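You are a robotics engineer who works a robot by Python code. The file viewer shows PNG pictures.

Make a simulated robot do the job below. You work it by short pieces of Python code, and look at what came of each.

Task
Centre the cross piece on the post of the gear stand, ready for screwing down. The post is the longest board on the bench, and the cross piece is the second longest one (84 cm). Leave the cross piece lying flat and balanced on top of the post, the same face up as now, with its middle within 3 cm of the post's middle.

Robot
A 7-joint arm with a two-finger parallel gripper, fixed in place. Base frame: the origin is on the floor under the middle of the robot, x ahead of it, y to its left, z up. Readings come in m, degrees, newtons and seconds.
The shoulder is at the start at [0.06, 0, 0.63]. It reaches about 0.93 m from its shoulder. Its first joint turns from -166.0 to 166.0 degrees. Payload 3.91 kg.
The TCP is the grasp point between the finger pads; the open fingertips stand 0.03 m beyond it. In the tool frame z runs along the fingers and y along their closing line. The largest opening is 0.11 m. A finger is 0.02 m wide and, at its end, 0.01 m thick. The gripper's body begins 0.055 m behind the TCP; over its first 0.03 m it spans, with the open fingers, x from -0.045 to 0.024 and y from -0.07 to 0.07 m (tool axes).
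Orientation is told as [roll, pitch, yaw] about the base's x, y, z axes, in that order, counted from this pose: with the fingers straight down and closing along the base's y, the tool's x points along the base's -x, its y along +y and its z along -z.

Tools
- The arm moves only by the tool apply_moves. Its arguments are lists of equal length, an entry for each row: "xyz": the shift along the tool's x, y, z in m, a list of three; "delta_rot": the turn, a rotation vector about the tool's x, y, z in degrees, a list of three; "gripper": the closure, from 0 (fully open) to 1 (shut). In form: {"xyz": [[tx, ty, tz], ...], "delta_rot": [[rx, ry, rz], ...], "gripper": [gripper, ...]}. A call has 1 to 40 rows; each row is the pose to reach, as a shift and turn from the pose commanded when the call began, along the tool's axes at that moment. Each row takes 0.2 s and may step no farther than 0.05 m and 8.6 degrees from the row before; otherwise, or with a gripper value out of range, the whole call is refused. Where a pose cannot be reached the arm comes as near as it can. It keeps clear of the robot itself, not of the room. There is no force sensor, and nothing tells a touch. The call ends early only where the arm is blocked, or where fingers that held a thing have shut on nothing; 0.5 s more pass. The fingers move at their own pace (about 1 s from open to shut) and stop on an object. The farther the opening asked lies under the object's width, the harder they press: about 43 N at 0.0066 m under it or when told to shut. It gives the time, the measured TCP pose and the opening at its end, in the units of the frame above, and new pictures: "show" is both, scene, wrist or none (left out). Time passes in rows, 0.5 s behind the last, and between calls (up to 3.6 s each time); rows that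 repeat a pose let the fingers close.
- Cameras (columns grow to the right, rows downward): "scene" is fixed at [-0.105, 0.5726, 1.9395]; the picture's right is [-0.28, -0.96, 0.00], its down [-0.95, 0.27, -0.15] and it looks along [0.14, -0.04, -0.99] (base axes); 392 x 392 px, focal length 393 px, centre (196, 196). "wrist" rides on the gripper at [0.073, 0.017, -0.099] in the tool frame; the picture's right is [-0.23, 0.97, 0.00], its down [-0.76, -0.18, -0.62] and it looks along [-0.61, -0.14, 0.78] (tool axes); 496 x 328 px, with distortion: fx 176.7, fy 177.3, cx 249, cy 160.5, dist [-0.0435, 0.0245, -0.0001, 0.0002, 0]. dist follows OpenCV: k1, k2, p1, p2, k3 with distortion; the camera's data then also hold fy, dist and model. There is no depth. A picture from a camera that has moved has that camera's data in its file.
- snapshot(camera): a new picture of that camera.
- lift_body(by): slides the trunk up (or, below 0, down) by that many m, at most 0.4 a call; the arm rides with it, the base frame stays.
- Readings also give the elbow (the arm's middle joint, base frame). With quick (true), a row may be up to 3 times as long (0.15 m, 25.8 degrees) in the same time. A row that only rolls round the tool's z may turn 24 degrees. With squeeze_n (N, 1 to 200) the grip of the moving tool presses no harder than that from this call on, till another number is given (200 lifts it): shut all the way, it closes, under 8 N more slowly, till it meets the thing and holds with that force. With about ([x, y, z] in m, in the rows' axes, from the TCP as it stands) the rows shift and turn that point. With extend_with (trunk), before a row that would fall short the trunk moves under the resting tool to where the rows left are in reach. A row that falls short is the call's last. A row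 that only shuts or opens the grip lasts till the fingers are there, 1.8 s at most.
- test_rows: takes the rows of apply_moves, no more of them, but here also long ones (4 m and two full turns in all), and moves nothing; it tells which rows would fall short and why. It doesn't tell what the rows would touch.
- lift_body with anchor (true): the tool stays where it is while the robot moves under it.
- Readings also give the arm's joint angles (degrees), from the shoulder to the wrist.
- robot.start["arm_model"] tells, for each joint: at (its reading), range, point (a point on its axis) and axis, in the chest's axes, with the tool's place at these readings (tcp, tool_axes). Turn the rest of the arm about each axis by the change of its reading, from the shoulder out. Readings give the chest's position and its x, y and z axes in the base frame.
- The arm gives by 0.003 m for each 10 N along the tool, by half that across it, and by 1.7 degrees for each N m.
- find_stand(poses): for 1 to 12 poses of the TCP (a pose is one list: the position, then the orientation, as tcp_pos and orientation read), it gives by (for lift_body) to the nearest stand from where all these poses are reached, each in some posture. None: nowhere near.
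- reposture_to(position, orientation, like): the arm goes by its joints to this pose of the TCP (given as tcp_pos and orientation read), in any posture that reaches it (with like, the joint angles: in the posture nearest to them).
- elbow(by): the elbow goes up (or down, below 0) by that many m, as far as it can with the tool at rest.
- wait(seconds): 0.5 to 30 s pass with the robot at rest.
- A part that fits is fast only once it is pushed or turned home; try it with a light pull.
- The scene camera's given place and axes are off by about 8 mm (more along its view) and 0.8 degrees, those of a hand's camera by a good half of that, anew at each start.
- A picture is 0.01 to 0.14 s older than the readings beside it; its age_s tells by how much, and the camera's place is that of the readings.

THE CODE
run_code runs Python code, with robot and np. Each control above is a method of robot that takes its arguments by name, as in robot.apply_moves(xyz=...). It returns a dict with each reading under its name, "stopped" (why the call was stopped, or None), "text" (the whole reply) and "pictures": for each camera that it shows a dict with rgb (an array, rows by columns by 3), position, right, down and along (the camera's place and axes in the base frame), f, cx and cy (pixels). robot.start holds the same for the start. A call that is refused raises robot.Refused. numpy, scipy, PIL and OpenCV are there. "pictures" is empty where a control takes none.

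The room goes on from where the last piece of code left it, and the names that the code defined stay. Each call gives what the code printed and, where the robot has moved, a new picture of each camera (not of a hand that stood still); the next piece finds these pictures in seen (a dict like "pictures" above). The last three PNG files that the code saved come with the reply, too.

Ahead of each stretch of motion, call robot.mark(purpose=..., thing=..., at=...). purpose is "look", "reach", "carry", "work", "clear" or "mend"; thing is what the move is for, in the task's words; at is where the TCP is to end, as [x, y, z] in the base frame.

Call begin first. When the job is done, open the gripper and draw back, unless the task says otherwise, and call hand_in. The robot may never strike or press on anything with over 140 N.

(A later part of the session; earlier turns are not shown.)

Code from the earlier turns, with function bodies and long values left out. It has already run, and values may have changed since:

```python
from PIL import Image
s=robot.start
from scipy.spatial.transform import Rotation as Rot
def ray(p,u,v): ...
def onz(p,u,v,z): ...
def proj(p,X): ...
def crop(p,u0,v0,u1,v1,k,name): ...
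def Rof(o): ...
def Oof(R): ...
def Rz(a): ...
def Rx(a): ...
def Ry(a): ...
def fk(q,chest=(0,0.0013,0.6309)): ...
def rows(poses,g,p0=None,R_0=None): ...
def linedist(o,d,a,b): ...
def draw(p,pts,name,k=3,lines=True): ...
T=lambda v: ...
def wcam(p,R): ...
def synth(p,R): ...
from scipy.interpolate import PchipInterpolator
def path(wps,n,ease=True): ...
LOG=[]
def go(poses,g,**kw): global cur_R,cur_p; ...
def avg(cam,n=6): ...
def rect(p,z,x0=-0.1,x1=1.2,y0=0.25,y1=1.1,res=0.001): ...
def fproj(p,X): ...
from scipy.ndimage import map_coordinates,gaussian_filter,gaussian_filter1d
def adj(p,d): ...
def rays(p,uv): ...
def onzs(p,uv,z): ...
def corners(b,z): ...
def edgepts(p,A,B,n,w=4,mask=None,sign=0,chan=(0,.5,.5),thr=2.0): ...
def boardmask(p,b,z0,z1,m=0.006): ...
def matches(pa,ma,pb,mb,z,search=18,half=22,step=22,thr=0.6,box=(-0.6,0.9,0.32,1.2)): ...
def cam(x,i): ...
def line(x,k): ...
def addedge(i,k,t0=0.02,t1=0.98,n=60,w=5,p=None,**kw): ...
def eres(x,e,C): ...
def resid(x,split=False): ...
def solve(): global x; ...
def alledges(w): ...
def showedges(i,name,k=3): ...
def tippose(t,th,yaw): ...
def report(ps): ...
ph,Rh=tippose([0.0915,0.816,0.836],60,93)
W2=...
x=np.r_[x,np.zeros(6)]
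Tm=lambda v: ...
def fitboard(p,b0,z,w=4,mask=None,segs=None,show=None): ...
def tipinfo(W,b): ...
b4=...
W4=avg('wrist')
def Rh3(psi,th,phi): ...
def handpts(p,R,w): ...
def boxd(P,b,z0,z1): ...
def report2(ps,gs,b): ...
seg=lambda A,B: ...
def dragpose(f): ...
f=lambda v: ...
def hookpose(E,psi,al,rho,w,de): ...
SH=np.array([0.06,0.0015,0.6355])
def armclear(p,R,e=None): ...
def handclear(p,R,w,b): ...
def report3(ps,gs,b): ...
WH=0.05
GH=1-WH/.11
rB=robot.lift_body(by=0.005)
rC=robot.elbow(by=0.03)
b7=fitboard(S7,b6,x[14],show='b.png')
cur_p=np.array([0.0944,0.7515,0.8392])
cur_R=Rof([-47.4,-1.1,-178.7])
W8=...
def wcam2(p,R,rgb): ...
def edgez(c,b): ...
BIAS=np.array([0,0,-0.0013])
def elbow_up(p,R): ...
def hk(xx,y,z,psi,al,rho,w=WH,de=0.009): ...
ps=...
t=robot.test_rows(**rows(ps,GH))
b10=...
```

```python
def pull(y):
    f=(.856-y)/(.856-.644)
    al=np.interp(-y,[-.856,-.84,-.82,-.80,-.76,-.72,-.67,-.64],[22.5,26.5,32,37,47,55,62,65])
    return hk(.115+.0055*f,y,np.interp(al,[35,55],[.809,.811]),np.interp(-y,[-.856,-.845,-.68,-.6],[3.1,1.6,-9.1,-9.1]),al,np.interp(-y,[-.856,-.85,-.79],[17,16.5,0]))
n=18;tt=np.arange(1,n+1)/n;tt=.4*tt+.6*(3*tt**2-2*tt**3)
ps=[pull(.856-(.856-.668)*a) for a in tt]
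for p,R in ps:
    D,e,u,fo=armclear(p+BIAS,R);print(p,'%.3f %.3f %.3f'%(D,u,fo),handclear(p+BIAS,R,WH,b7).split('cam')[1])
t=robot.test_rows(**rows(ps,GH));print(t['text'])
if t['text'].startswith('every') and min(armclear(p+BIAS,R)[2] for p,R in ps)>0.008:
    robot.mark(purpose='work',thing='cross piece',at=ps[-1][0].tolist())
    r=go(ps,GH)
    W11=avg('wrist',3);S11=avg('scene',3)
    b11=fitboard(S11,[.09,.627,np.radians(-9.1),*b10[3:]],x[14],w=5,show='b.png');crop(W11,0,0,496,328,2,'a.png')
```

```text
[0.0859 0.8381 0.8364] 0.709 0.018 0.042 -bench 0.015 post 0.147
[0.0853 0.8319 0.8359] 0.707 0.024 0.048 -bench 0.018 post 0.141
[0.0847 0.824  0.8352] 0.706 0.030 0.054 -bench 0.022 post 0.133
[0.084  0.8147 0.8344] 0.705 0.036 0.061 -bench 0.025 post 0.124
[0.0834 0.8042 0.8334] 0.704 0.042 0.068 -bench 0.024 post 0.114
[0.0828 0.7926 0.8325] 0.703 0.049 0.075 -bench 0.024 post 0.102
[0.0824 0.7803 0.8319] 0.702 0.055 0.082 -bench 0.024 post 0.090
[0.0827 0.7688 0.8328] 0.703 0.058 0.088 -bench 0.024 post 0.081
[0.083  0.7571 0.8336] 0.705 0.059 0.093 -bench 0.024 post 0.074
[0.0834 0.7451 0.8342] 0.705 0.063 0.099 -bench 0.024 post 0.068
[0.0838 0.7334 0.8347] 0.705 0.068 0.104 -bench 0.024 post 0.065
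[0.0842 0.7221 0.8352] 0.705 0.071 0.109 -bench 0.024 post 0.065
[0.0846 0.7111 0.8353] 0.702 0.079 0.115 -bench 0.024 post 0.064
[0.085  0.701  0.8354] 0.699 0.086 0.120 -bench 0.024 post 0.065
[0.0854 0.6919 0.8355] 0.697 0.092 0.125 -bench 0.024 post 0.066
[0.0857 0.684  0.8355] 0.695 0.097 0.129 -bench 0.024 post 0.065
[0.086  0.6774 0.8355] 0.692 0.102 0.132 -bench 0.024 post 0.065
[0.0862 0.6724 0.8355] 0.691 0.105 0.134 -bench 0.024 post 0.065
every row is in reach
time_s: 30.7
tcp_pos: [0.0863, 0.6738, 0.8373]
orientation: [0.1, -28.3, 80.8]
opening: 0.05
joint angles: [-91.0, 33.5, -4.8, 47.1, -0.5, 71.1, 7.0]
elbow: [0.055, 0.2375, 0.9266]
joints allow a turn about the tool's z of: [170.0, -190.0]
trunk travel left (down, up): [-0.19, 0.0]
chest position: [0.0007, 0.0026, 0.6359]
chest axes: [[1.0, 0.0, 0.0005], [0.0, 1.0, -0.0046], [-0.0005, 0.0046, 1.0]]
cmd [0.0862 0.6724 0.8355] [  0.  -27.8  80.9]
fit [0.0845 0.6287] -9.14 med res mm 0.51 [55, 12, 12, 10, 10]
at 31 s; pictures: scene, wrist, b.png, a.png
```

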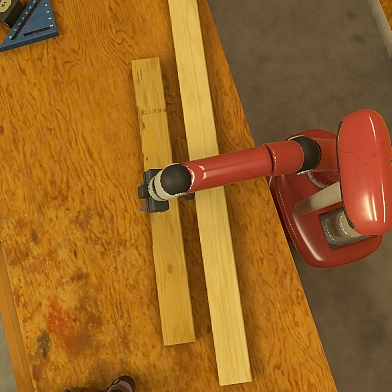

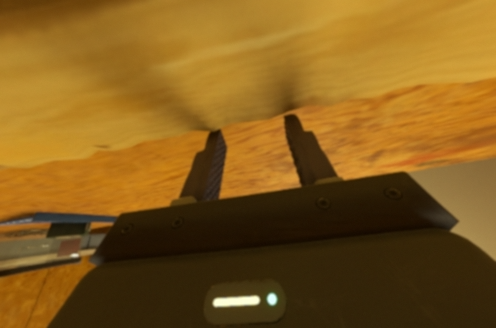

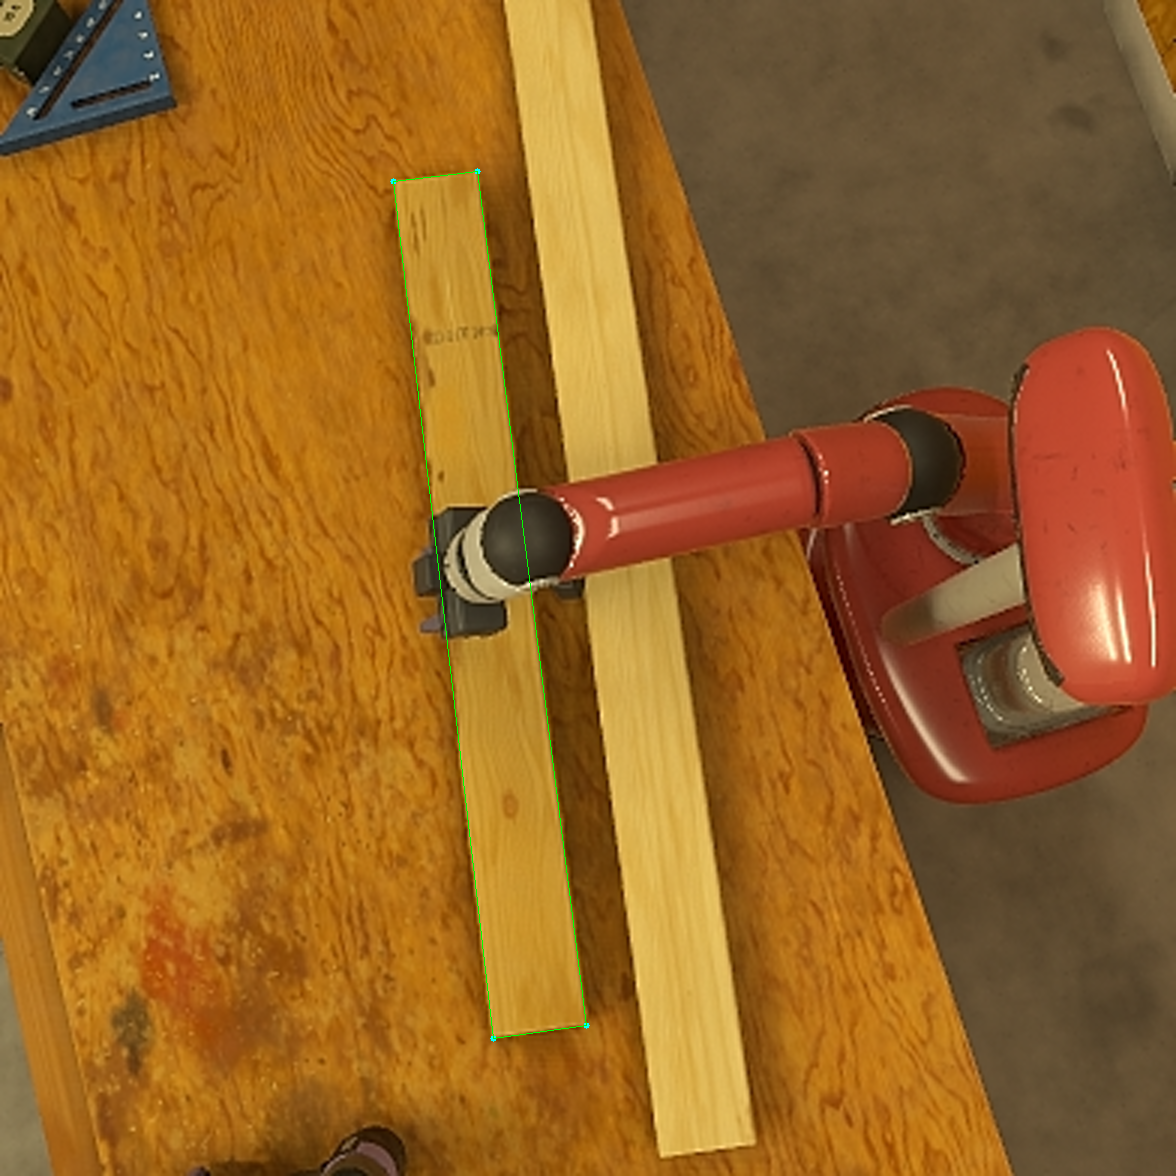

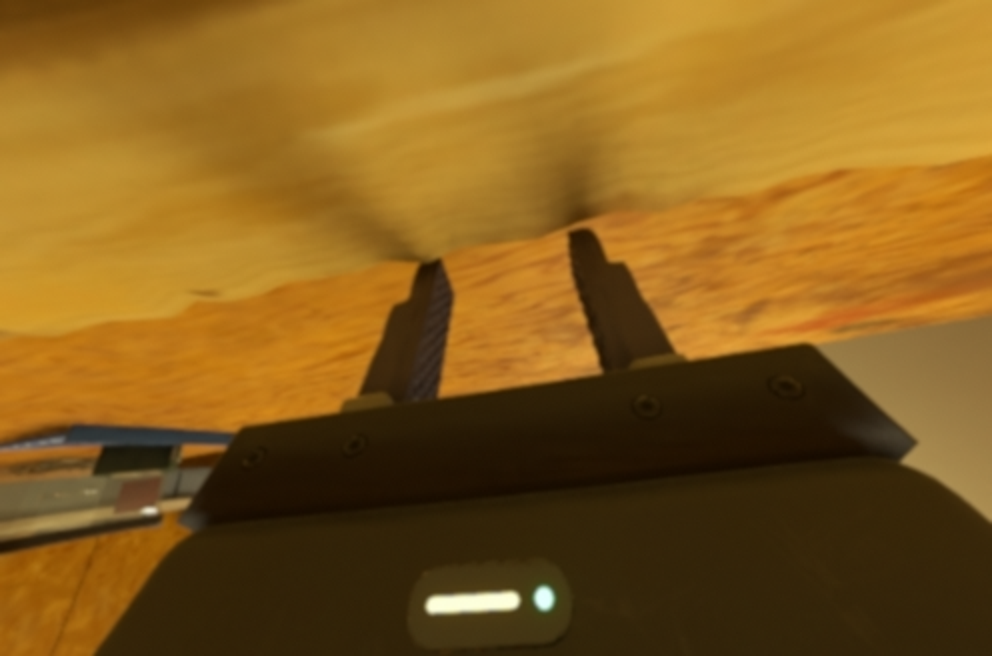

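```python
ps=[hk(.12+.0025*f,.668-.0222*f,.811,-9.1,62.2+2.8*f,0) for f in(.15,.45,.8,1)]
robot.mark(purpose='work',thing='cross piece',at=ps[-1][0].tolist())
r=go(ps,GH)
b12=fitboard(avg('scene',3),b11+[.0025,-.022,0,0,0],x[14],w=4)
nP=np.array([-np.sin(x[17]),np.cos(x[17])]);print('offset',(b12[:2]-x[15:17])@nP)
WG=0.102;GG=1-WG/.11;ya=np.degrees(b12[2]);cx,cy=b12[:2]
key=np.array([[0,*cur_p,-9.1,25,90,GH],[2,cur_p[0],cur_p[1]+.002,.854,-9.1,25,91,GH],[4,cx+.001,cy+.032,.868,ya,22,103,.4],[7,cx,cy+.014,.872,ya,17.5,127,.15],[10,cx,cy+.003,.872,ya,14,151,GG],[12,cx,cy-.001,.870,ya,12.3,165,GG],[14,cx,cy-.003,.864,ya,10.5,180,GG]])
key[:,0]=[0,2,4,7,10,12,15]
K=PchipInterpolator(key[:,0],key[:,1:])(np.arange(1,16));ps=[(k[:3],Rh3(*k[3:6])) for k in K];gs=K[:,6]
report3(ps,gs,b12);print([float(round(np.degrees(Rot.from_matrix(a[1].T@b[1]).magnitude()),1)) for a,b in zip([(cur_p,cur_R)]+ps,ps)])
t=robot.test_rows(**rows(ps,gs));print(t['text'])
if r['stopped'] is None and t['text'].startswith('every') and abs((b12[:2]-x[15:17])@nP-.116)<.004:
    robot.mark(purpose='reach',thing='cross piece',at=[cx,cy,.817])
    r=go(ps,gs)
    W13=avg('wrist',3);S13=avg('scene',3)
    b13=fitboard(S13,b12,x[14],w=4,show='b.png')
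    c=wcam2(cur_p+BIAS,cur_R,W13['rgb']);C=corners(b13,.817);P=corners(x[15:20],x[13])
    draw(c,[seg(C[0],C[1]),seg(C[3],C[2]),np.linspace(P[3],P[3]+(P[2]-P[3])*.38,20),P[[0,3]]]+[[cur_p+BIAS+cur_R@[a,sg*WG/2,.028] for a in(-.01,.01)] for sg in(1,-1)],'a.png')
```

```text
time_s: 31.8
tcp_pos: [0.0884, 0.654, 0.8385]
orientation: [0.4, -25.7, 80.7]
opening: 0.05
joint angles: [-90.6, 30.7, -4.4, 51.1, -0.3, 72.3, 6.6]
elbow: [0.0596, 0.2239, 0.9391]
joints allow a turn about the tool's z of: [170.0, -190.0]
trunk travel left (down, up): [-0.19, 0.0]
chest position: [0.0007, 0.0027, 0.6359]
chest axes: [[1.0, 0.0001, 0.0005], [-0.0001, 1.0, -0.0046], [-0.0005, 0.0046, 1.0]]
cmd [0.089  0.6514 0.8356] [  0.  -25.   80.9]
fit [0.0853 0.6081] -9.18 med res mm 0.56 [54, 12, 12, 10, 10]
offset 0.11720024245997075
[0.089  0.6531 0.8454] D 0.690 upper 0.114 fore 0.146 fing 0.0052 body 0.0667 cam-bench 0.033 post 0.079
[0.089  0.6534 0.854 ] D 0.695 upper 0.110 fore 0.149 fing 0.0071 body 0.0750 cam-bench 0.042 post 0.088
[0.0878 0.6483 0.8624] D 0.700 upper 0.107 fore 0.153 fing 0.0121 body 0.0826 cam-bench 0.049 post 0.098
[0.0863 0.6401 0.868 ] D 0.703 upper 0.105 fore 0.156 fing 0.0155 body 0.0874 cam-bench 0.053 post 0.096
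[0.0858 0.6336 0.8701] D 0.704 upper 0.105 fore 0.158 fing 0.0155 body 0.0889 cam-bench 0.052 post 0.083
[0.0854 0.6274 0.8715] D 0.706 upper 0.104 fore 0.159 fing 0.0146 body 0.0892 cam-bench 0.052 post 0.069
[0.0853 0.6221 0.872 ] D 0.706 upper 0.104 fore 0.160 fing 0.0134 body 0.0902 cam-bench 0.050 post 0.056
[0.0853 0.6178 0.872 ] D 0.707 upper 0.103 fore 0.160 fing 0.0122 body 0.0920 cam-bench 0.049 post 0.046
[0.0853 0.614  0.872 ] D 0.708 upper 0.101 fore 0.160 fing 0.0116 body 0.0944 cam-bench 0.049 post 0.037
[0.0853 0.6111 0.872 ] D 0.709 upper 0.099 fore 0.159 fing 0.0120 body 0.0966 cam-bench 0.048 post 0.030
[0.0853 0.6087 0.8713] D 0.710 upper 0.098 fore 0.158 fing 0.0129 body 0.0968 cam-bench 0.048 post 0.025
[0.0853 0.6071 0.87  ] D 0.710 upper 0.096 fore 0.157 fing 0.0126 body 0.0968 cam-bench 0.047 post 0.022
[0.0853 0.6061 0.8684] D 0.711 upper 0.095 fore 0.155 fing 0.0120 body 0.0966 cam-bench 0.046 post 0.020
[0.0853 0.6054 0.8664] D 0.711 upper 0.093 fore 0.153 fing 0.0107 body 0.0960 cam-bench 0.045 post 0.018
[0.0853 0.6051 0.864 ] D 0.711 upper 0.092 fore 0.152 fing 0.0093 body 0.0947 cam-bench 0.043 post 0.017
[0.3, 0.7, 4.6, 7.7, 7.6, 8.4, 8.4, 8.2, 8.2, 7.8, 7.4, 6.7, 5.7, 5.1, 4.3]
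every row is in reach
time_s: 35.1
tcp_pos: [0.0864, 0.6054, 0.8632]
orientation: [-10.4, -0.2, 170.9]
opening: 0.1011
joint angles: [-84.1, 36.4, 10.7, 33.9, -8.3, 99.5, -80.8]
elbow: [0.0806, 0.2512, 0.9141]
joints allow a turn about the tool's z of: [260.0, -90.0]
trunk travel left (down, up): [-0.19, 0.0]
chest position: [0.0009, 0.0026, 0.6359]
chest axes: [[1.0, 0.0, 0.0002], [0.0, 1.0, -0.0046], [-0.0002, 0.0046, 1.0]]
cmd [0.0853 0.6051 0.864 ] [-10.5      0.     170.8207]
fit [0.0853 0.6076] -9.19 med res mm 0.52 [57, 12, 12, 10, 10]
at 35 s; pictures: scene, wrist, b.png, a.png
```

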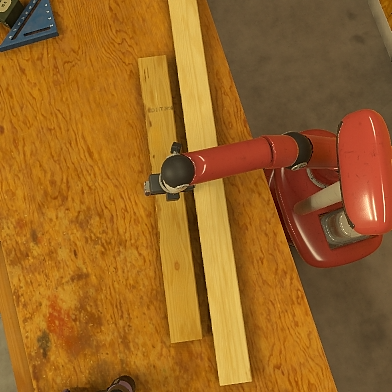

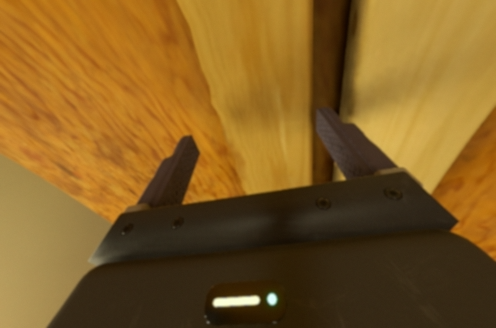

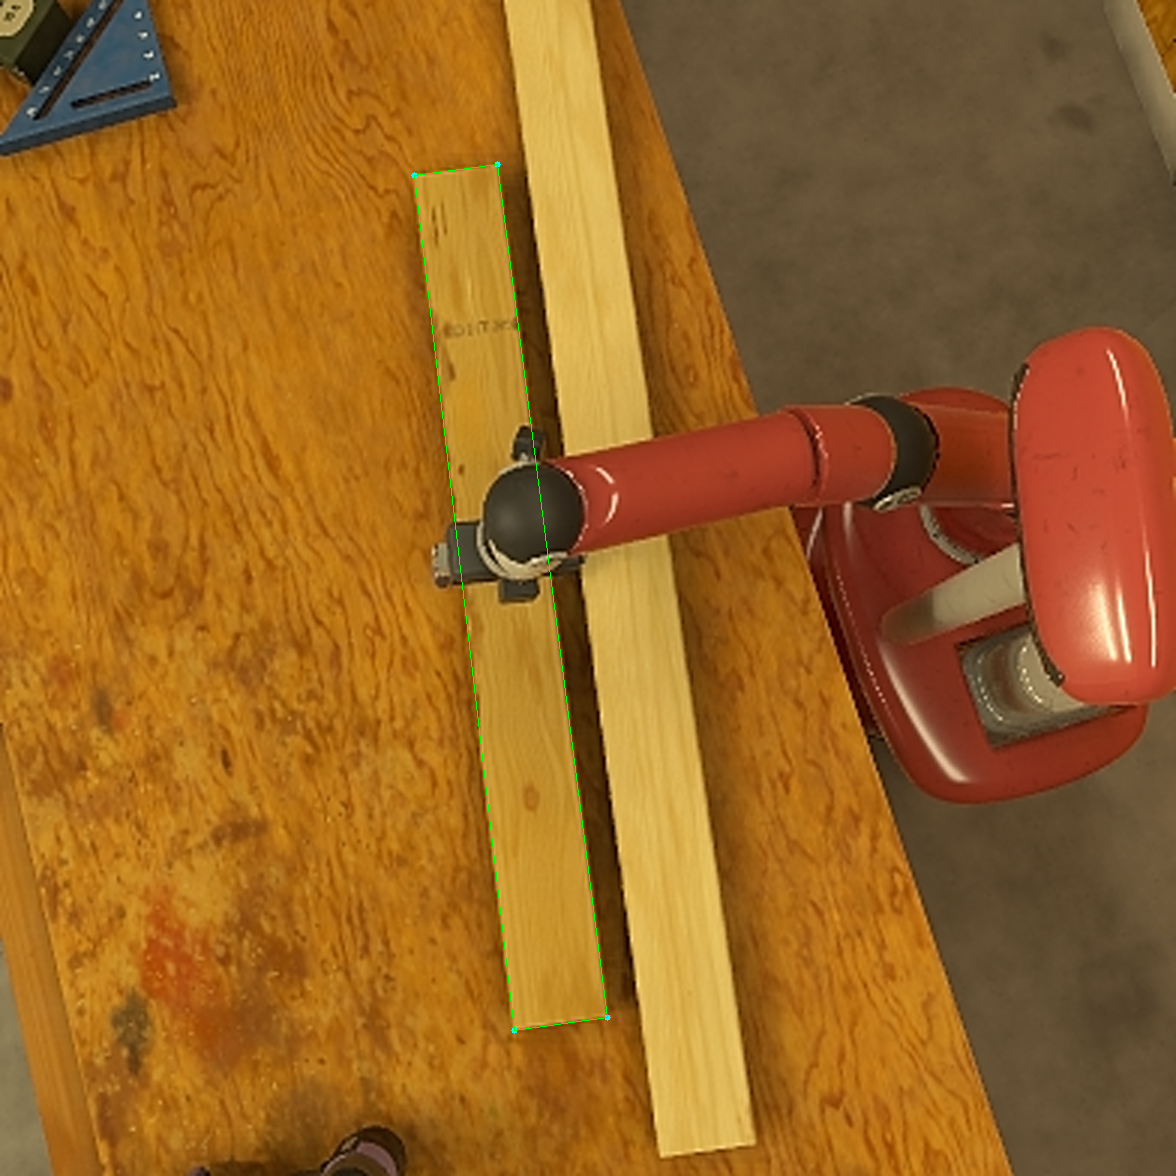

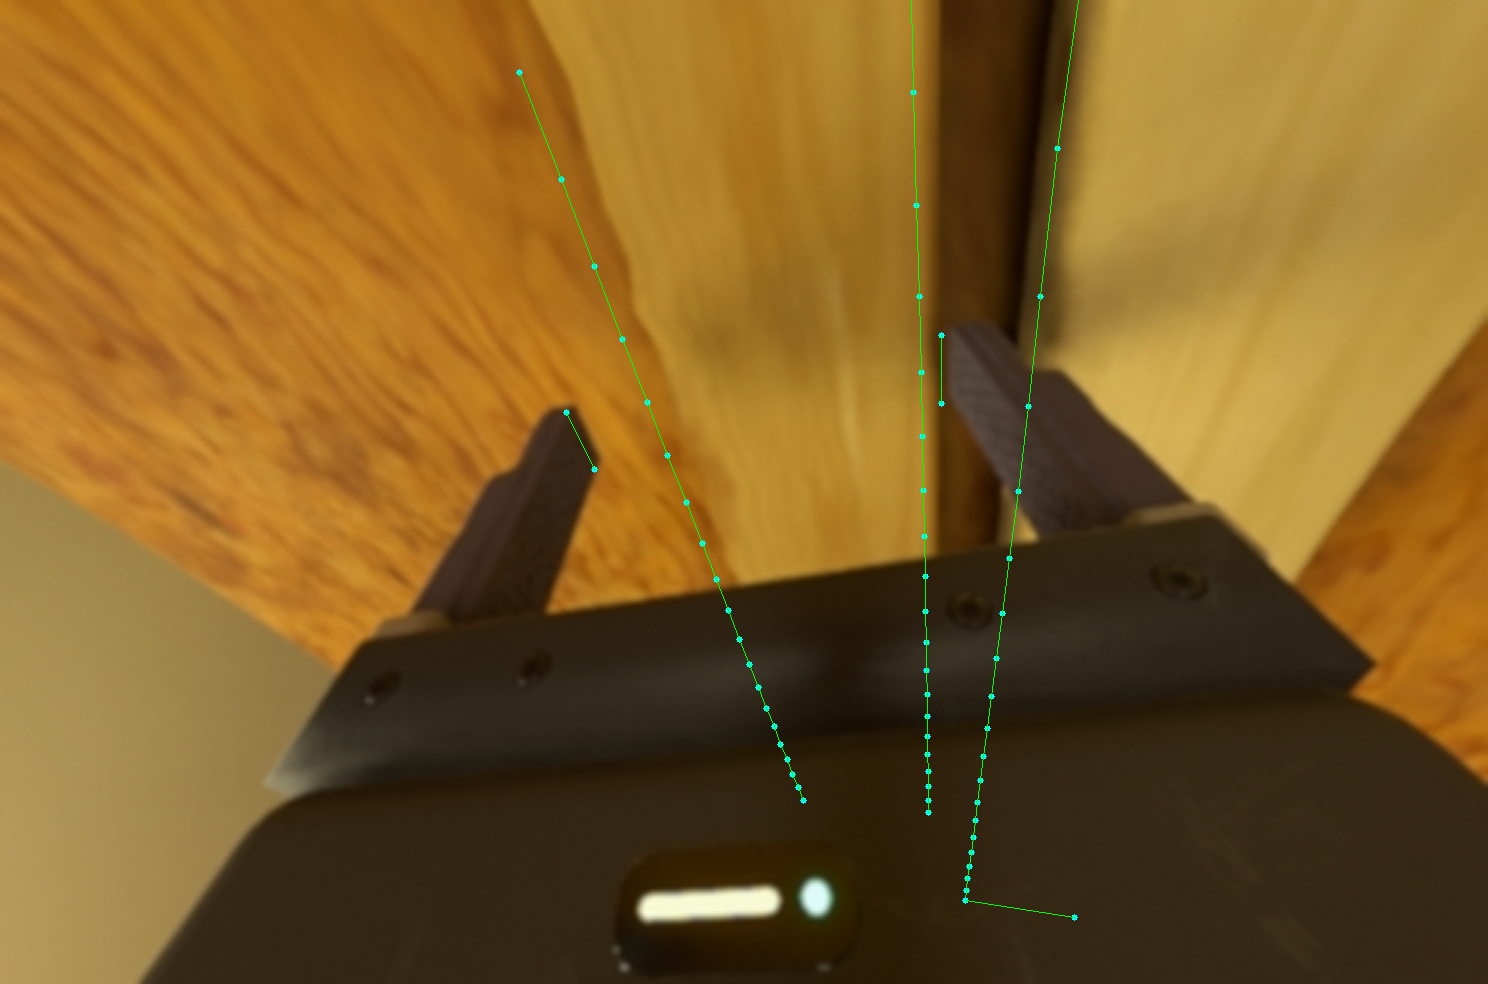

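```python
ya=np.degrees(b13[2]);bb=b13+[-.0003,-.002,0,0,.002]
ps=[(np.array([.0846+(y-.6056)*.16,y,z]),Rh3(ya,th,180)) for y,z,th in((.6028,.858,9.4),(.602,.849,7.7),(.6028,.838,5.4),(.6042,.828,3.2),(.6052,.821,1.7),(.6056,.818,1.0))]
ps.append(ps[-1]);gs=[GG]*6+[1]
report3(ps[:-1],gs,bb)
t=robot.test_rows(**rows(ps,gs));print(t['text'])
if t['text'].startswith('every'):
    robot.mark(purpose='reach',thing='cross piece',at=ps[-1][0].tolist())
    r=go(ps,gs)
    W14=avg('wrist',3);S14=avg('scene',3)
    b14=fitboard(S14,b13,x[14],w=4,show='b.png');crop(W14,0,0,496,328,2,'a.png')
```

```text
[0.0842 0.6028 0.858 ] D 0.709 upper 0.094 fore 0.150 fing 0.0054 body 0.0898 cam-bench 0.038 post 0.013
[0.084 0.602 0.849] D 0.708 upper 0.091 fore 0.144 fing 0.0066 body 0.0825 cam-bench 0.031 post 0.010
[0.0842 0.6028 0.838 ] D 0.710 upper 0.082 fore 0.134 fing 0.0067 body 0.0726 cam-bench 0.022 post 0.005
[0.0844 0.6042 0.828 ] D 0.712 upper 0.071 fore 0.123 fing 0.0070 body 0.0635 cam-bench 0.014 post 0.002
[0.0845 0.6052 0.821 ] D 0.714 upper 0.063 fore 0.115 fing 0.0068 body 0.0571 cam-bench 0.009 post 0.003
[0.0846 0.6056 0.818 ] D 0.714 upper 0.059 fore 0.111 fing 0.0068 body 0.0543 cam-bench 0.007 post 0.003
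every row is in reach
time_s: 37.6
tcp_pos: [0.0853, 0.6069, 0.8178]
orientation: [-1.1, -0.1, 170.8]
opening: 0.0895
joint angles: [-84.2, 42.0, 11.0, 31.3, -7.8, 105.6, -80.7]
elbow: [0.0838, 0.2789, 0.889]
joints allow a turn about the tool's z of: [260.0, -90.0]
trunk travel left (down, up): [-0.19, 0.0]
chest position: [0.001, 0.0029, 0.6359]
chest axes: [[1.0, -0.0001, 0.0], [0.0001, 1.0, -0.0049], [0.0, 0.0049, 1.0]]
cmd [0.0846 0.6056 0.818 ] [ -1.       0.     170.8087]
fit [0.0853 0.6077] -9.19 med res mm 0.55 [59, 12, 12, 10, 10]
at 38 s; pictures: scene, wrist, b.png, a.png
```

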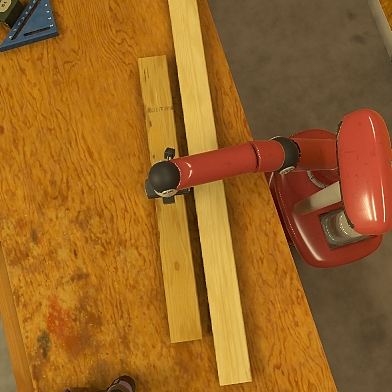

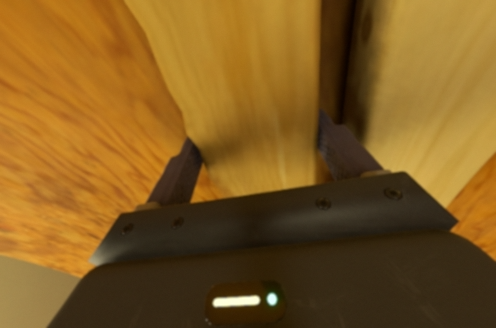

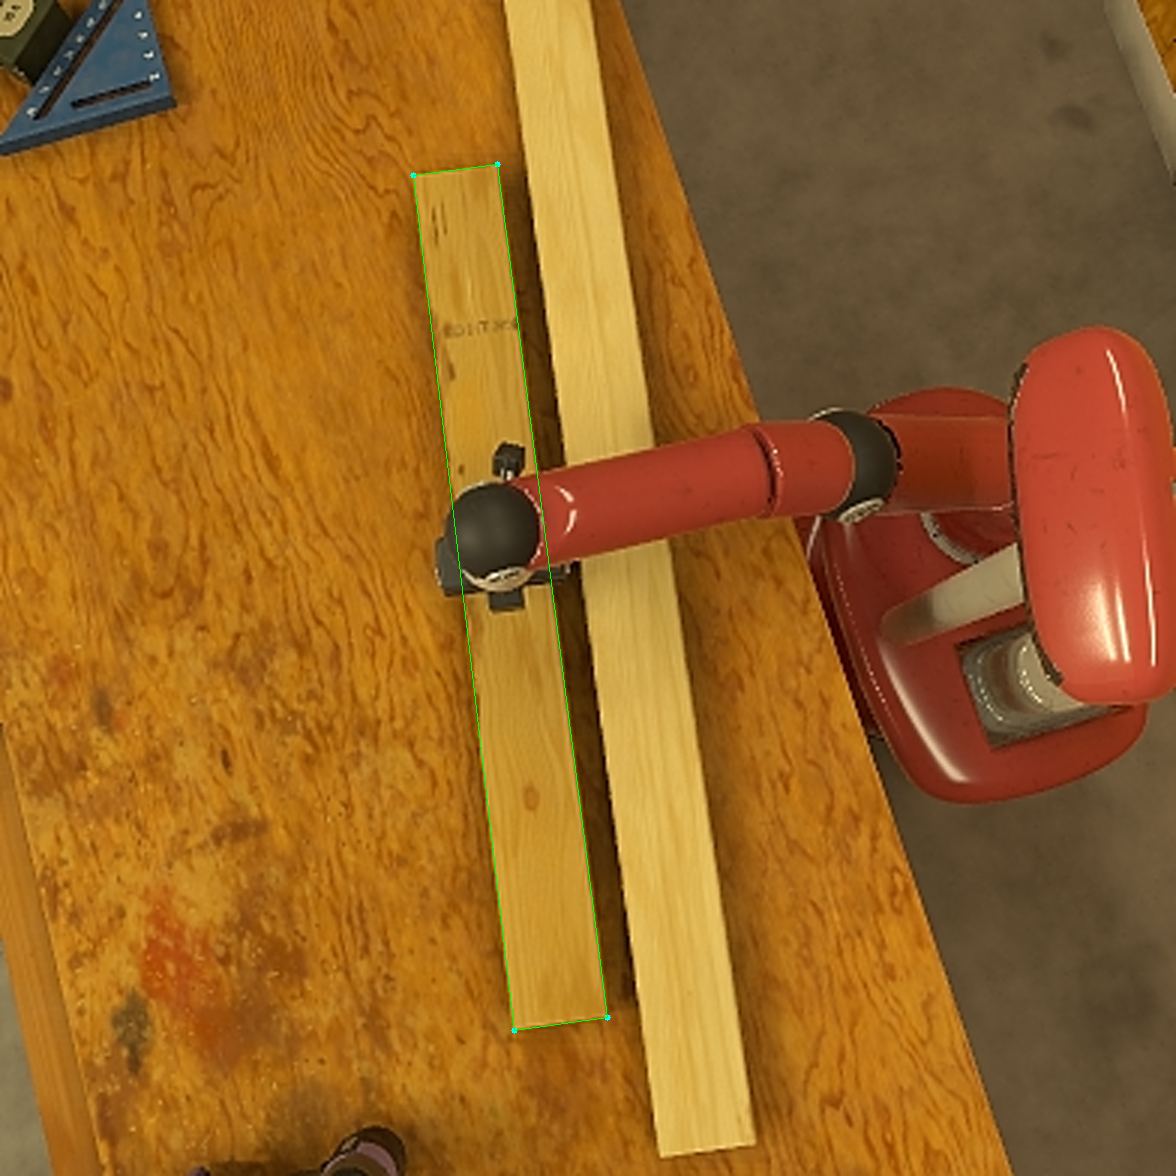

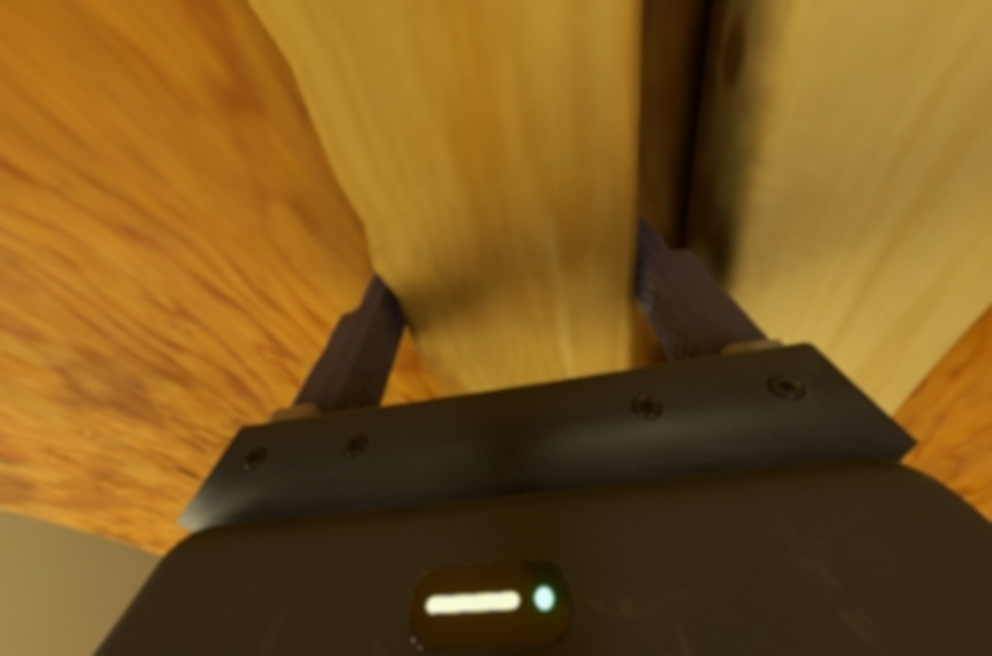

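```python
BIAS=np.array([0.0003,0.0003,-0.001])
Rg=Rh3(ya,0,180)
BP=np.array([[a,b,c] for a in np.linspace(-.42,.42,85) for b in(-.045,.045) for c in(0,.0375)])
def segd(P,a,b):
    t=np.clip((P-a)@(b-a)/((b-a)@(b-a)),0,1);return np.linalg.norm(P-a-t[:,None]*(b-a),axis=1).min()
def boardclear(p,R,e=None):
    w,e2,D=elbow_up(p,R);e=e2 if e is None else np.array(e);P=BP@R.T+p
    return 'D %.3f arm %.3f post %.3f bench %.3f drill %.2f'%(D,min(segd(P,SH,e),segd(P,e,w))-.053,boxd(P,x[15:20]+[0,0,0,0,.002],.78,.817).min(),P[:,2].min()-.78,np.linalg.norm(P[:,:2]-[-.40,.84],axis=1).min()),e
PM=x[15:17].copy();yf=np.degrees(x[17])-90
key=np.array([[0,*cur_p,ya,1],[2,.0843,.6035,.828,ya,2.8],[4,.0838,.599,.850,ya,6.5],[6,.086,.591,.873,ya,9.3],[8,.103,.577,.884,ya-2.5,9.3],[12,.175,.538,.886,-25,6],[16,.255,.495,.884,-46,2],[20,.312,.463,.880,-67,0],[23,.332,.4525,.877,-81,0],[26,*PM,.873,-92,0],[29,*PM,.867,yf,0]])
K=PchipInterpolator(key[:,0],key[:,1:])(np.arange(1,30));PS=[(k[:3]-BIAS*min(1,(i+1)/6),Rh3(k[3],k[4],180)) for i,k in enumerate(K)]
for k,(p,R) in zip(K,PS):print(k,*boardclear(p+BIAS,R))
print(robot.test_rows(**rows(PS+[(np.r_[PM,.852],PS[-1][1]),(np.r_[PM,.89],PS[-1][1])],1))['text'])
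```

```text
[ 0.0845  0.6048  0.8218 -9.1913  1.7035] D 0.714 arm 0.122 post 0.024 bench 0.002 drill 0.14 [0.0709 0.2752 0.8916]
[ 0.0843  0.6035  0.828  -9.1913  2.8   ] D 0.713 arm 0.124 post 0.024 bench 0.008 drill 0.15 [0.0704 0.2705 0.8966]
[ 0.084   0.6016  0.8379 -9.1913  4.5543] D 0.712 arm 0.127 post 0.023 bench 0.016 drill 0.15 [0.0697 0.2634 0.9037]
[ 0.0838  0.599   0.85   -9.1913  6.5   ] D 0.711 arm 0.129 post 0.022 bench 0.027 drill 0.15 [0.0689 0.2558 0.911 ]
[ 0.0844  0.5956  0.8625 -9.1913  8.2985] D 0.710 arm 0.130 post 0.020 bench 0.039 drill 0.15 [0.0686 0.2483 0.9177]
[ 0.086   0.591   0.873  -9.1913  9.3   ] D 0.710 arm 0.130 post 0.020 bench 0.049 drill 0.15 [0.069  0.2428 0.9224]
[  0.0922   0.5847   0.8801 -10.0088   9.3   ] D 0.710 arm 0.129 post 0.020 bench 0.056 drill 0.16 [0.0714 0.2385 0.9259]
[  0.103    0.577    0.884  -11.6913   9.3   ] D 0.707 arm 0.130 post 0.023 bench 0.060 drill 0.16 [0.0753 0.23   0.9325]
[  0.1169   0.5683   0.8849 -13.9802   8.9539] D 0.703 arm 0.131 post 0.024 bench 0.061 drill 0.17 [0.0802 0.2208 0.939 ]
[  0.1351   0.5586   0.8855 -17.1741   8.1021] D 0.700 arm 0.130 post 0.025 bench 0.062 drill 0.18 [0.0867 0.2142 0.9432]
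[  0.1552   0.5483   0.8859 -20.9538   7.0242] D 0.698 arm 0.129 post 0.026 bench 0.063 drill 0.20 [0.0942 0.209  0.946 ]
[  0.175   0.538   0.886 -25.      6.   ] D 0.696 arm 0.127 post 0.027 bench 0.064 drill 0.23 [0.1015 0.2042 0.9483]
[  0.195    0.5272   0.8858 -29.588    4.9914] D 0.695 arm 0.126 post 0.028 bench 0.065 drill 0.25 [0.109  0.1994 0.9502]
[  0.2162   0.516    0.8853 -34.9115   3.8813] D 0.694 arm 0.123 post 0.028 bench 0.065 drill 0.27 [0.1171 0.1954 0.9513]
[  0.2367   0.505    0.8847 -40.5293   2.8305] D 0.693 arm 0.121 post 0.028 bench 0.065 drill 0.30 [0.1254 0.1921 0.9518]
[  0.255   0.495   0.884 -46.      2.   ] D 0.693 arm 0.118 post 0.028 bench 0.065 drill 0.34 [0.1329 0.189  0.952 ]
[  0.2716   0.4857   0.8832 -51.3105   1.3125] D 0.693 arm 0.116 post 0.028 bench 0.065 drill 0.38 [0.1397 0.186  0.9521]
[  0.2874   0.4768   0.8822 -56.6613   0.6667] D 0.692 arm 0.113 post 0.027 bench 0.064 drill 0.42 [0.1464 0.1831 0.952 ]
[  0.3012   0.469    0.8811 -61.9315   0.1875] D 0.692 arm 0.110 post 0.026 bench 0.063 drill 0.46 [0.1522 0.1805 0.9519]
[  0.312   0.463   0.88  -67.      0.   ] D 0.692 arm 0.108 post 0.026 bench 0.062 drill 0.51 [0.1564 0.1781 0.9519]
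[  0.3204   0.4586   0.879  -71.907    0.    ] D 0.691 arm 0.105 post 0.025 bench 0.062 drill 0.55 [0.1595 0.1761 0.9521]
[  0.3273   0.455    0.8781 -76.6402   0.    ] D 0.691 arm 0.102 post 0.024 bench 0.061 drill 0.59 [0.162  0.1746 0.9521]
[  0.332    0.4525   0.877  -81.       0.    ] D 0.690 arm 0.098 post 0.023 bench 0.059 drill 0.62 [0.1637 0.1734 0.9522]
[  0.3353   0.4507   0.8758 -85.0369   0.    ] D 0.690 arm 0.093 post 0.021 bench 0.058 drill 0.65 [0.1647 0.1723 0.9525]
[  0.3378   0.4493   0.8745 -88.7804   0.    ] D 0.689 arm 0.088 post 0.020 bench 0.057 drill 0.68 [0.1653 0.1713 0.9528]
[  0.3388   0.4487   0.873  -92.       0.    ] D 0.688 arm 0.083 post 0.019 bench 0.055 drill 0.71 [0.1653 0.1705 0.9533]
[  0.3388   0.4487   0.8713 -94.7421   0.    ] D 0.687 arm 0.071 post 0.017 bench 0.054 drill 0.72 [0.1649 0.1697 0.9538]
[  0.3388   0.4487   0.8692 -97.1451   0.    ] D 0.686 arm 0.059 post 0.015 bench 0.052 drill 0.74 [0.1644 0.1689 0.9544]
[  0.3388   0.4487   0.867  -99.1167   0.    ] D 0.684 arm 0.048 post 0.013 bench 0.049 drill 0.75 [0.1638 0.168  0.955 ]
every row is in reach
at 38 s; pictures: scene, wrist
```

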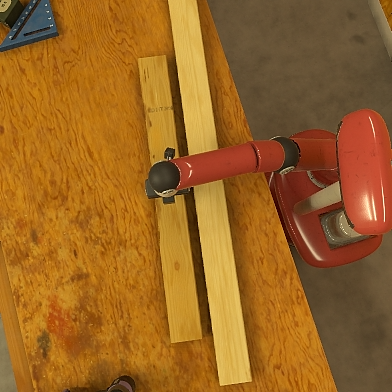

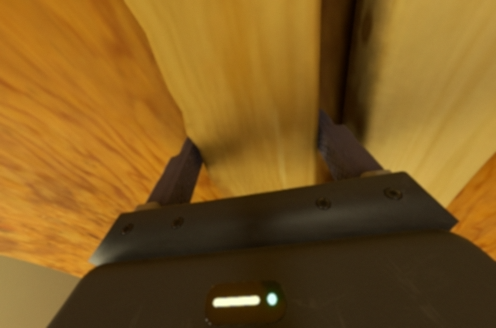

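```python
robot.mark(purpose='carry',thing='cross piece',at=[*PM.tolist(),0.854])
r=go(PS[:6],1)
W15=avg('wrist',3);S15=avg('scene',3)
def showheld(S,r,name):
    c=cam(x,-1);c['rgb']=S['rgb'];p,R=np.array(r['tcp_pos']),Rof(r['orientation'])
    draw(c,[np.array([[-.42,-.043,0],[.42,-.043,0],[.42,.043,0],[-.42,.043,0],[-.42,-.043,0]])@R.T+p,corners(x[15:20],x[13])[[2,3,0,1]]],name)
showheld(S15,r,'b.png')
Image.fromarray(np.vstack([W14['rgb'][:220],W15['rgb'][:220]])).resize((1240,1100),Image.BICUBIC).save('a.png')
```

```text
time_s: 40.1
tcp_pos: [0.0859, 0.5908, 0.8736]
orientation: [-9.3, -0.3, 171.0]
opening: 0.0002
joint angles: [-83.5, 34.5, 11.4, 35.6, -8.2, 100.8, -80.6]
elbow: [0.0811, 0.2408, 0.9245]
joints allow a turn about the tool's z of: [260.0, -90.0]
trunk travel left (down, up): [-0.19, 0.0]
chest position: [0.0009, 0.0026, 0.6359]
chest axes: [[1.0, 0.0, 0.0002], [0.0, 1.0, -0.0045], [-0.0002, 0.0045, 1.0]]
stopped in row 6: the held thing left the tool; the commanded pose is now the measured one
STOPPED stopped in row 6: the held thing left the tool; the commanded pose is now the measured one
cmd [0.0846 0.6056 0.818 ] [ -1.       0.     170.8087]
at 40 s; pictures: scene, wrist, b.png, a.png
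```

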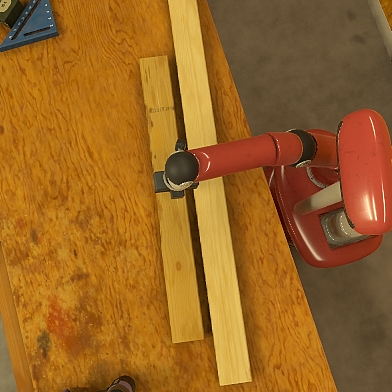

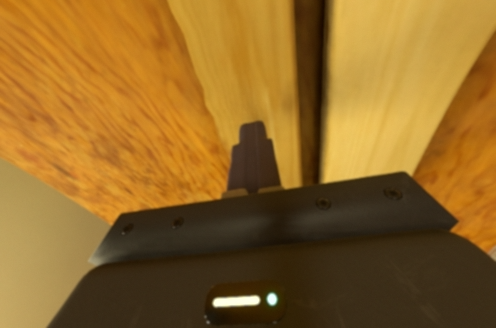

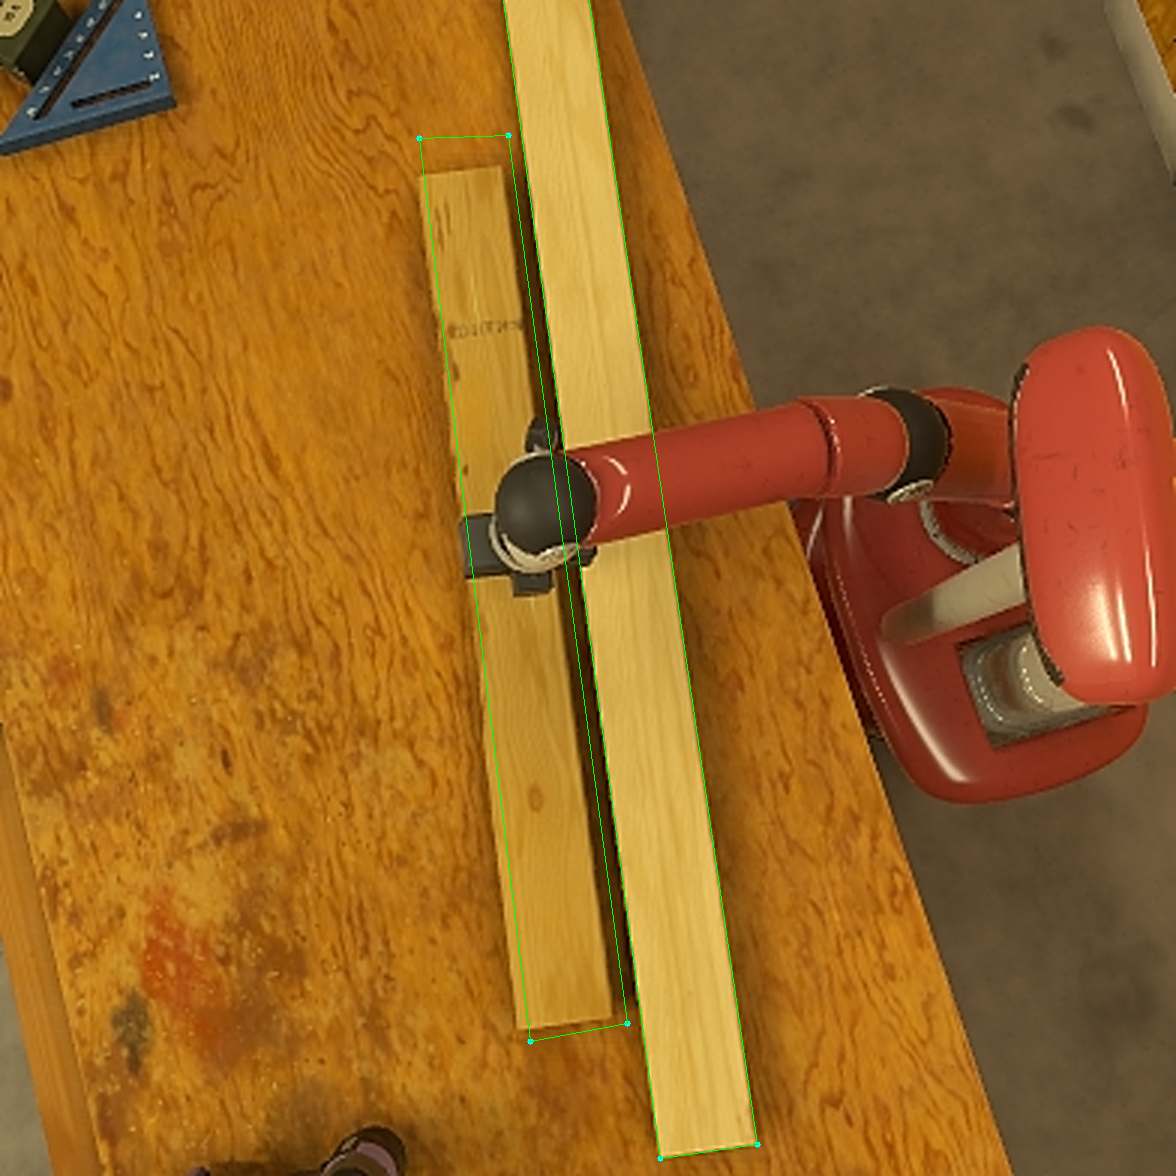

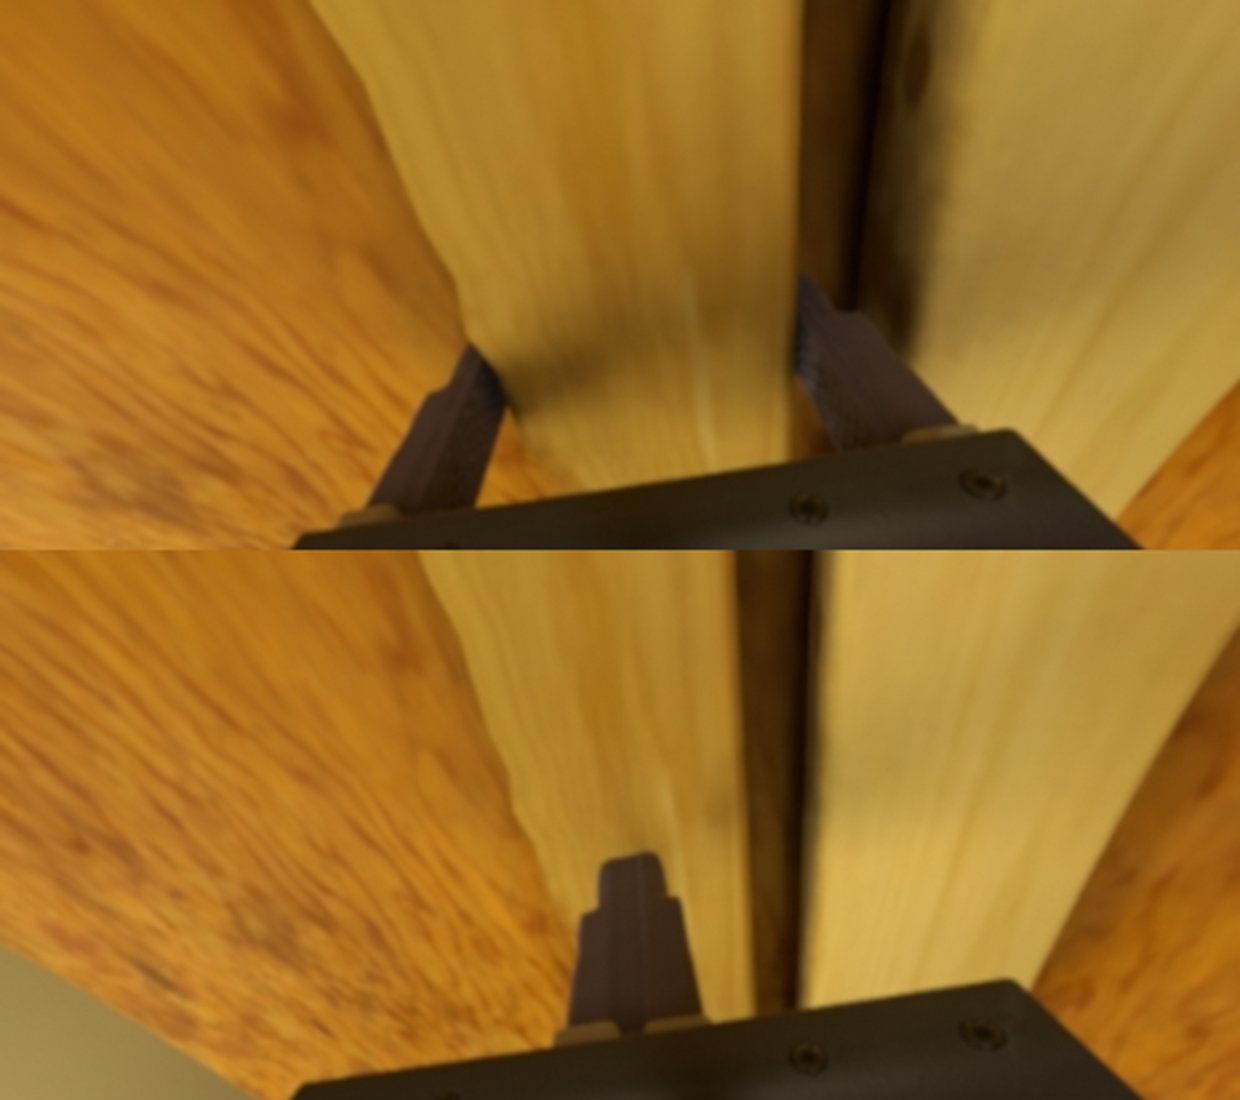

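```python
cur_p=np.array([0.0859,0.5908,0.8733]);cur_R=Rh3(ya,9.3,180);BIAS=np.zeros(3)
b15=fitboard(S15,b14-[0,.004,0,0,0],x[14],w=4)
pb=fitboard(S15,x[15:20],x[13],w=3,segs=[(0,.02,.7,60),(2,.02,.7,60),(3,.15,.85,12)]);print(x[15:18])
nP=np.array([-np.sin(x[17]),np.cos(x[17])]);uP=np.array([np.cos(x[17]),np.sin(x[17])]);print((b15[:2]-PM)@uP,(b15[:2]-PM)@nP)
A=LOG[-2]['pictures']['wrist']['rgb'];B=W14['rgb']
def fx(im,v,u0,u1):
    g=gaussian_filter1d(im[v-2:v+3,u0:u1].astype(float).mean((0,2)),1,order=1);i=abs(g).argmax();a,b,c=abs(g[i-1:i+2]);return round(u0+i+.5*(a-c)/(a-2*b+c),2)
for nm,im in(('open .1011',W13['rgb']),('grip call',A),('later',B)):print(nm,fx(im,180,135,170),fx(im,140,355,385))
Image.fromarray((255*(np.vstack([A[90:215,130:400],B[90:215,130:400]])/255.)**.6).astype(np.uint8)).resize((1350,1250),Image.BICUBIC).save('a.png')
for r_ in LOG:
    w=np.array(r_['tcp_pos'])-.205*Rof(r_['orientation'])[:,2];print(r_['time_s'],r_['opening'],'wrist y %.3f'%w[1],'elbow y %.3f'%r_['elbow'][1],r_['chest axes'][2][:2],'resid %.5f'%(r_['chest axes'][2][1]-0.00805*w[1]))
```

```text
fit [0.0833 0.6036] -9.18 med res mm 0.55 [54, 12, 12, 10, 10]
fit [0.3389 0.4489] -9.12 med res mm 0.26 [53, 33, 12]
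[ 0.3388  0.4487 -0.1591]
-0.2768395479416002 0.11249580664275265
open .1011 150.98 369.28
grip call 158.33 365.66
later 158.3 365.47
4.1 0.1101 wrist y 0.447 elbow y 0.168 [-0.0002, 0.0036] resid 0.00001
7.3 0.1101 wrist y 0.616 elbow y 0.276 [0.0, 0.0049] resid -0.00006
9.6 0.1101 wrist y 0.583 elbow y 0.234 [-0.0001, 0.0046] resid -0.00009
12.2 0.1101 wrist y 0.605 elbow y 0.259 [-0.0004, 0.0019] resid -0.00297
16.1 0.0321 wrist y 0.615 elbow y 0.277 [0.0001, 0.0049] resid -0.00005
17.8 0.0302 wrist y 0.596 elbow y 0.252 [-0.0004, 0.0015] resid -0.00330
18.6 0.0287 wrist y 0.600 elbow y 0.259 [0.0001, 0.0048] resid -0.00003
23.5 0.05 wrist y 0.626 elbow y 0.274 [-0.0002, 0.005] resid -0.00004
25.0 0.05 wrist y 0.657 elbow y 0.312 [-0.0002, 0.0053] resid 0.00001
26.7 0.0499 wrist y 0.653 elbow y 0.309 [-0.0003, 0.0046] resid -0.00066
30.7 0.05 wrist y 0.578 elbow y 0.237 [-0.0005, 0.0046] resid -0.00005
31.8 0.05 wrist y 0.566 elbow y 0.224 [-0.0005, 0.0046] resid 0.00004
35.1 0.1011 wrist y 0.569 elbow y 0.251 [-0.0002, 0.0046] resid 0.00002
37.6 0.0895 wrist y 0.603 elbow y 0.279 [0.0, 0.0049] resid 0.00005
40.1 0.0002 wrist y 0.558 elbow y 0.241 [-0.0002, 0.0045] resid 0.00001
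at 40 s; pictures: a.png
```

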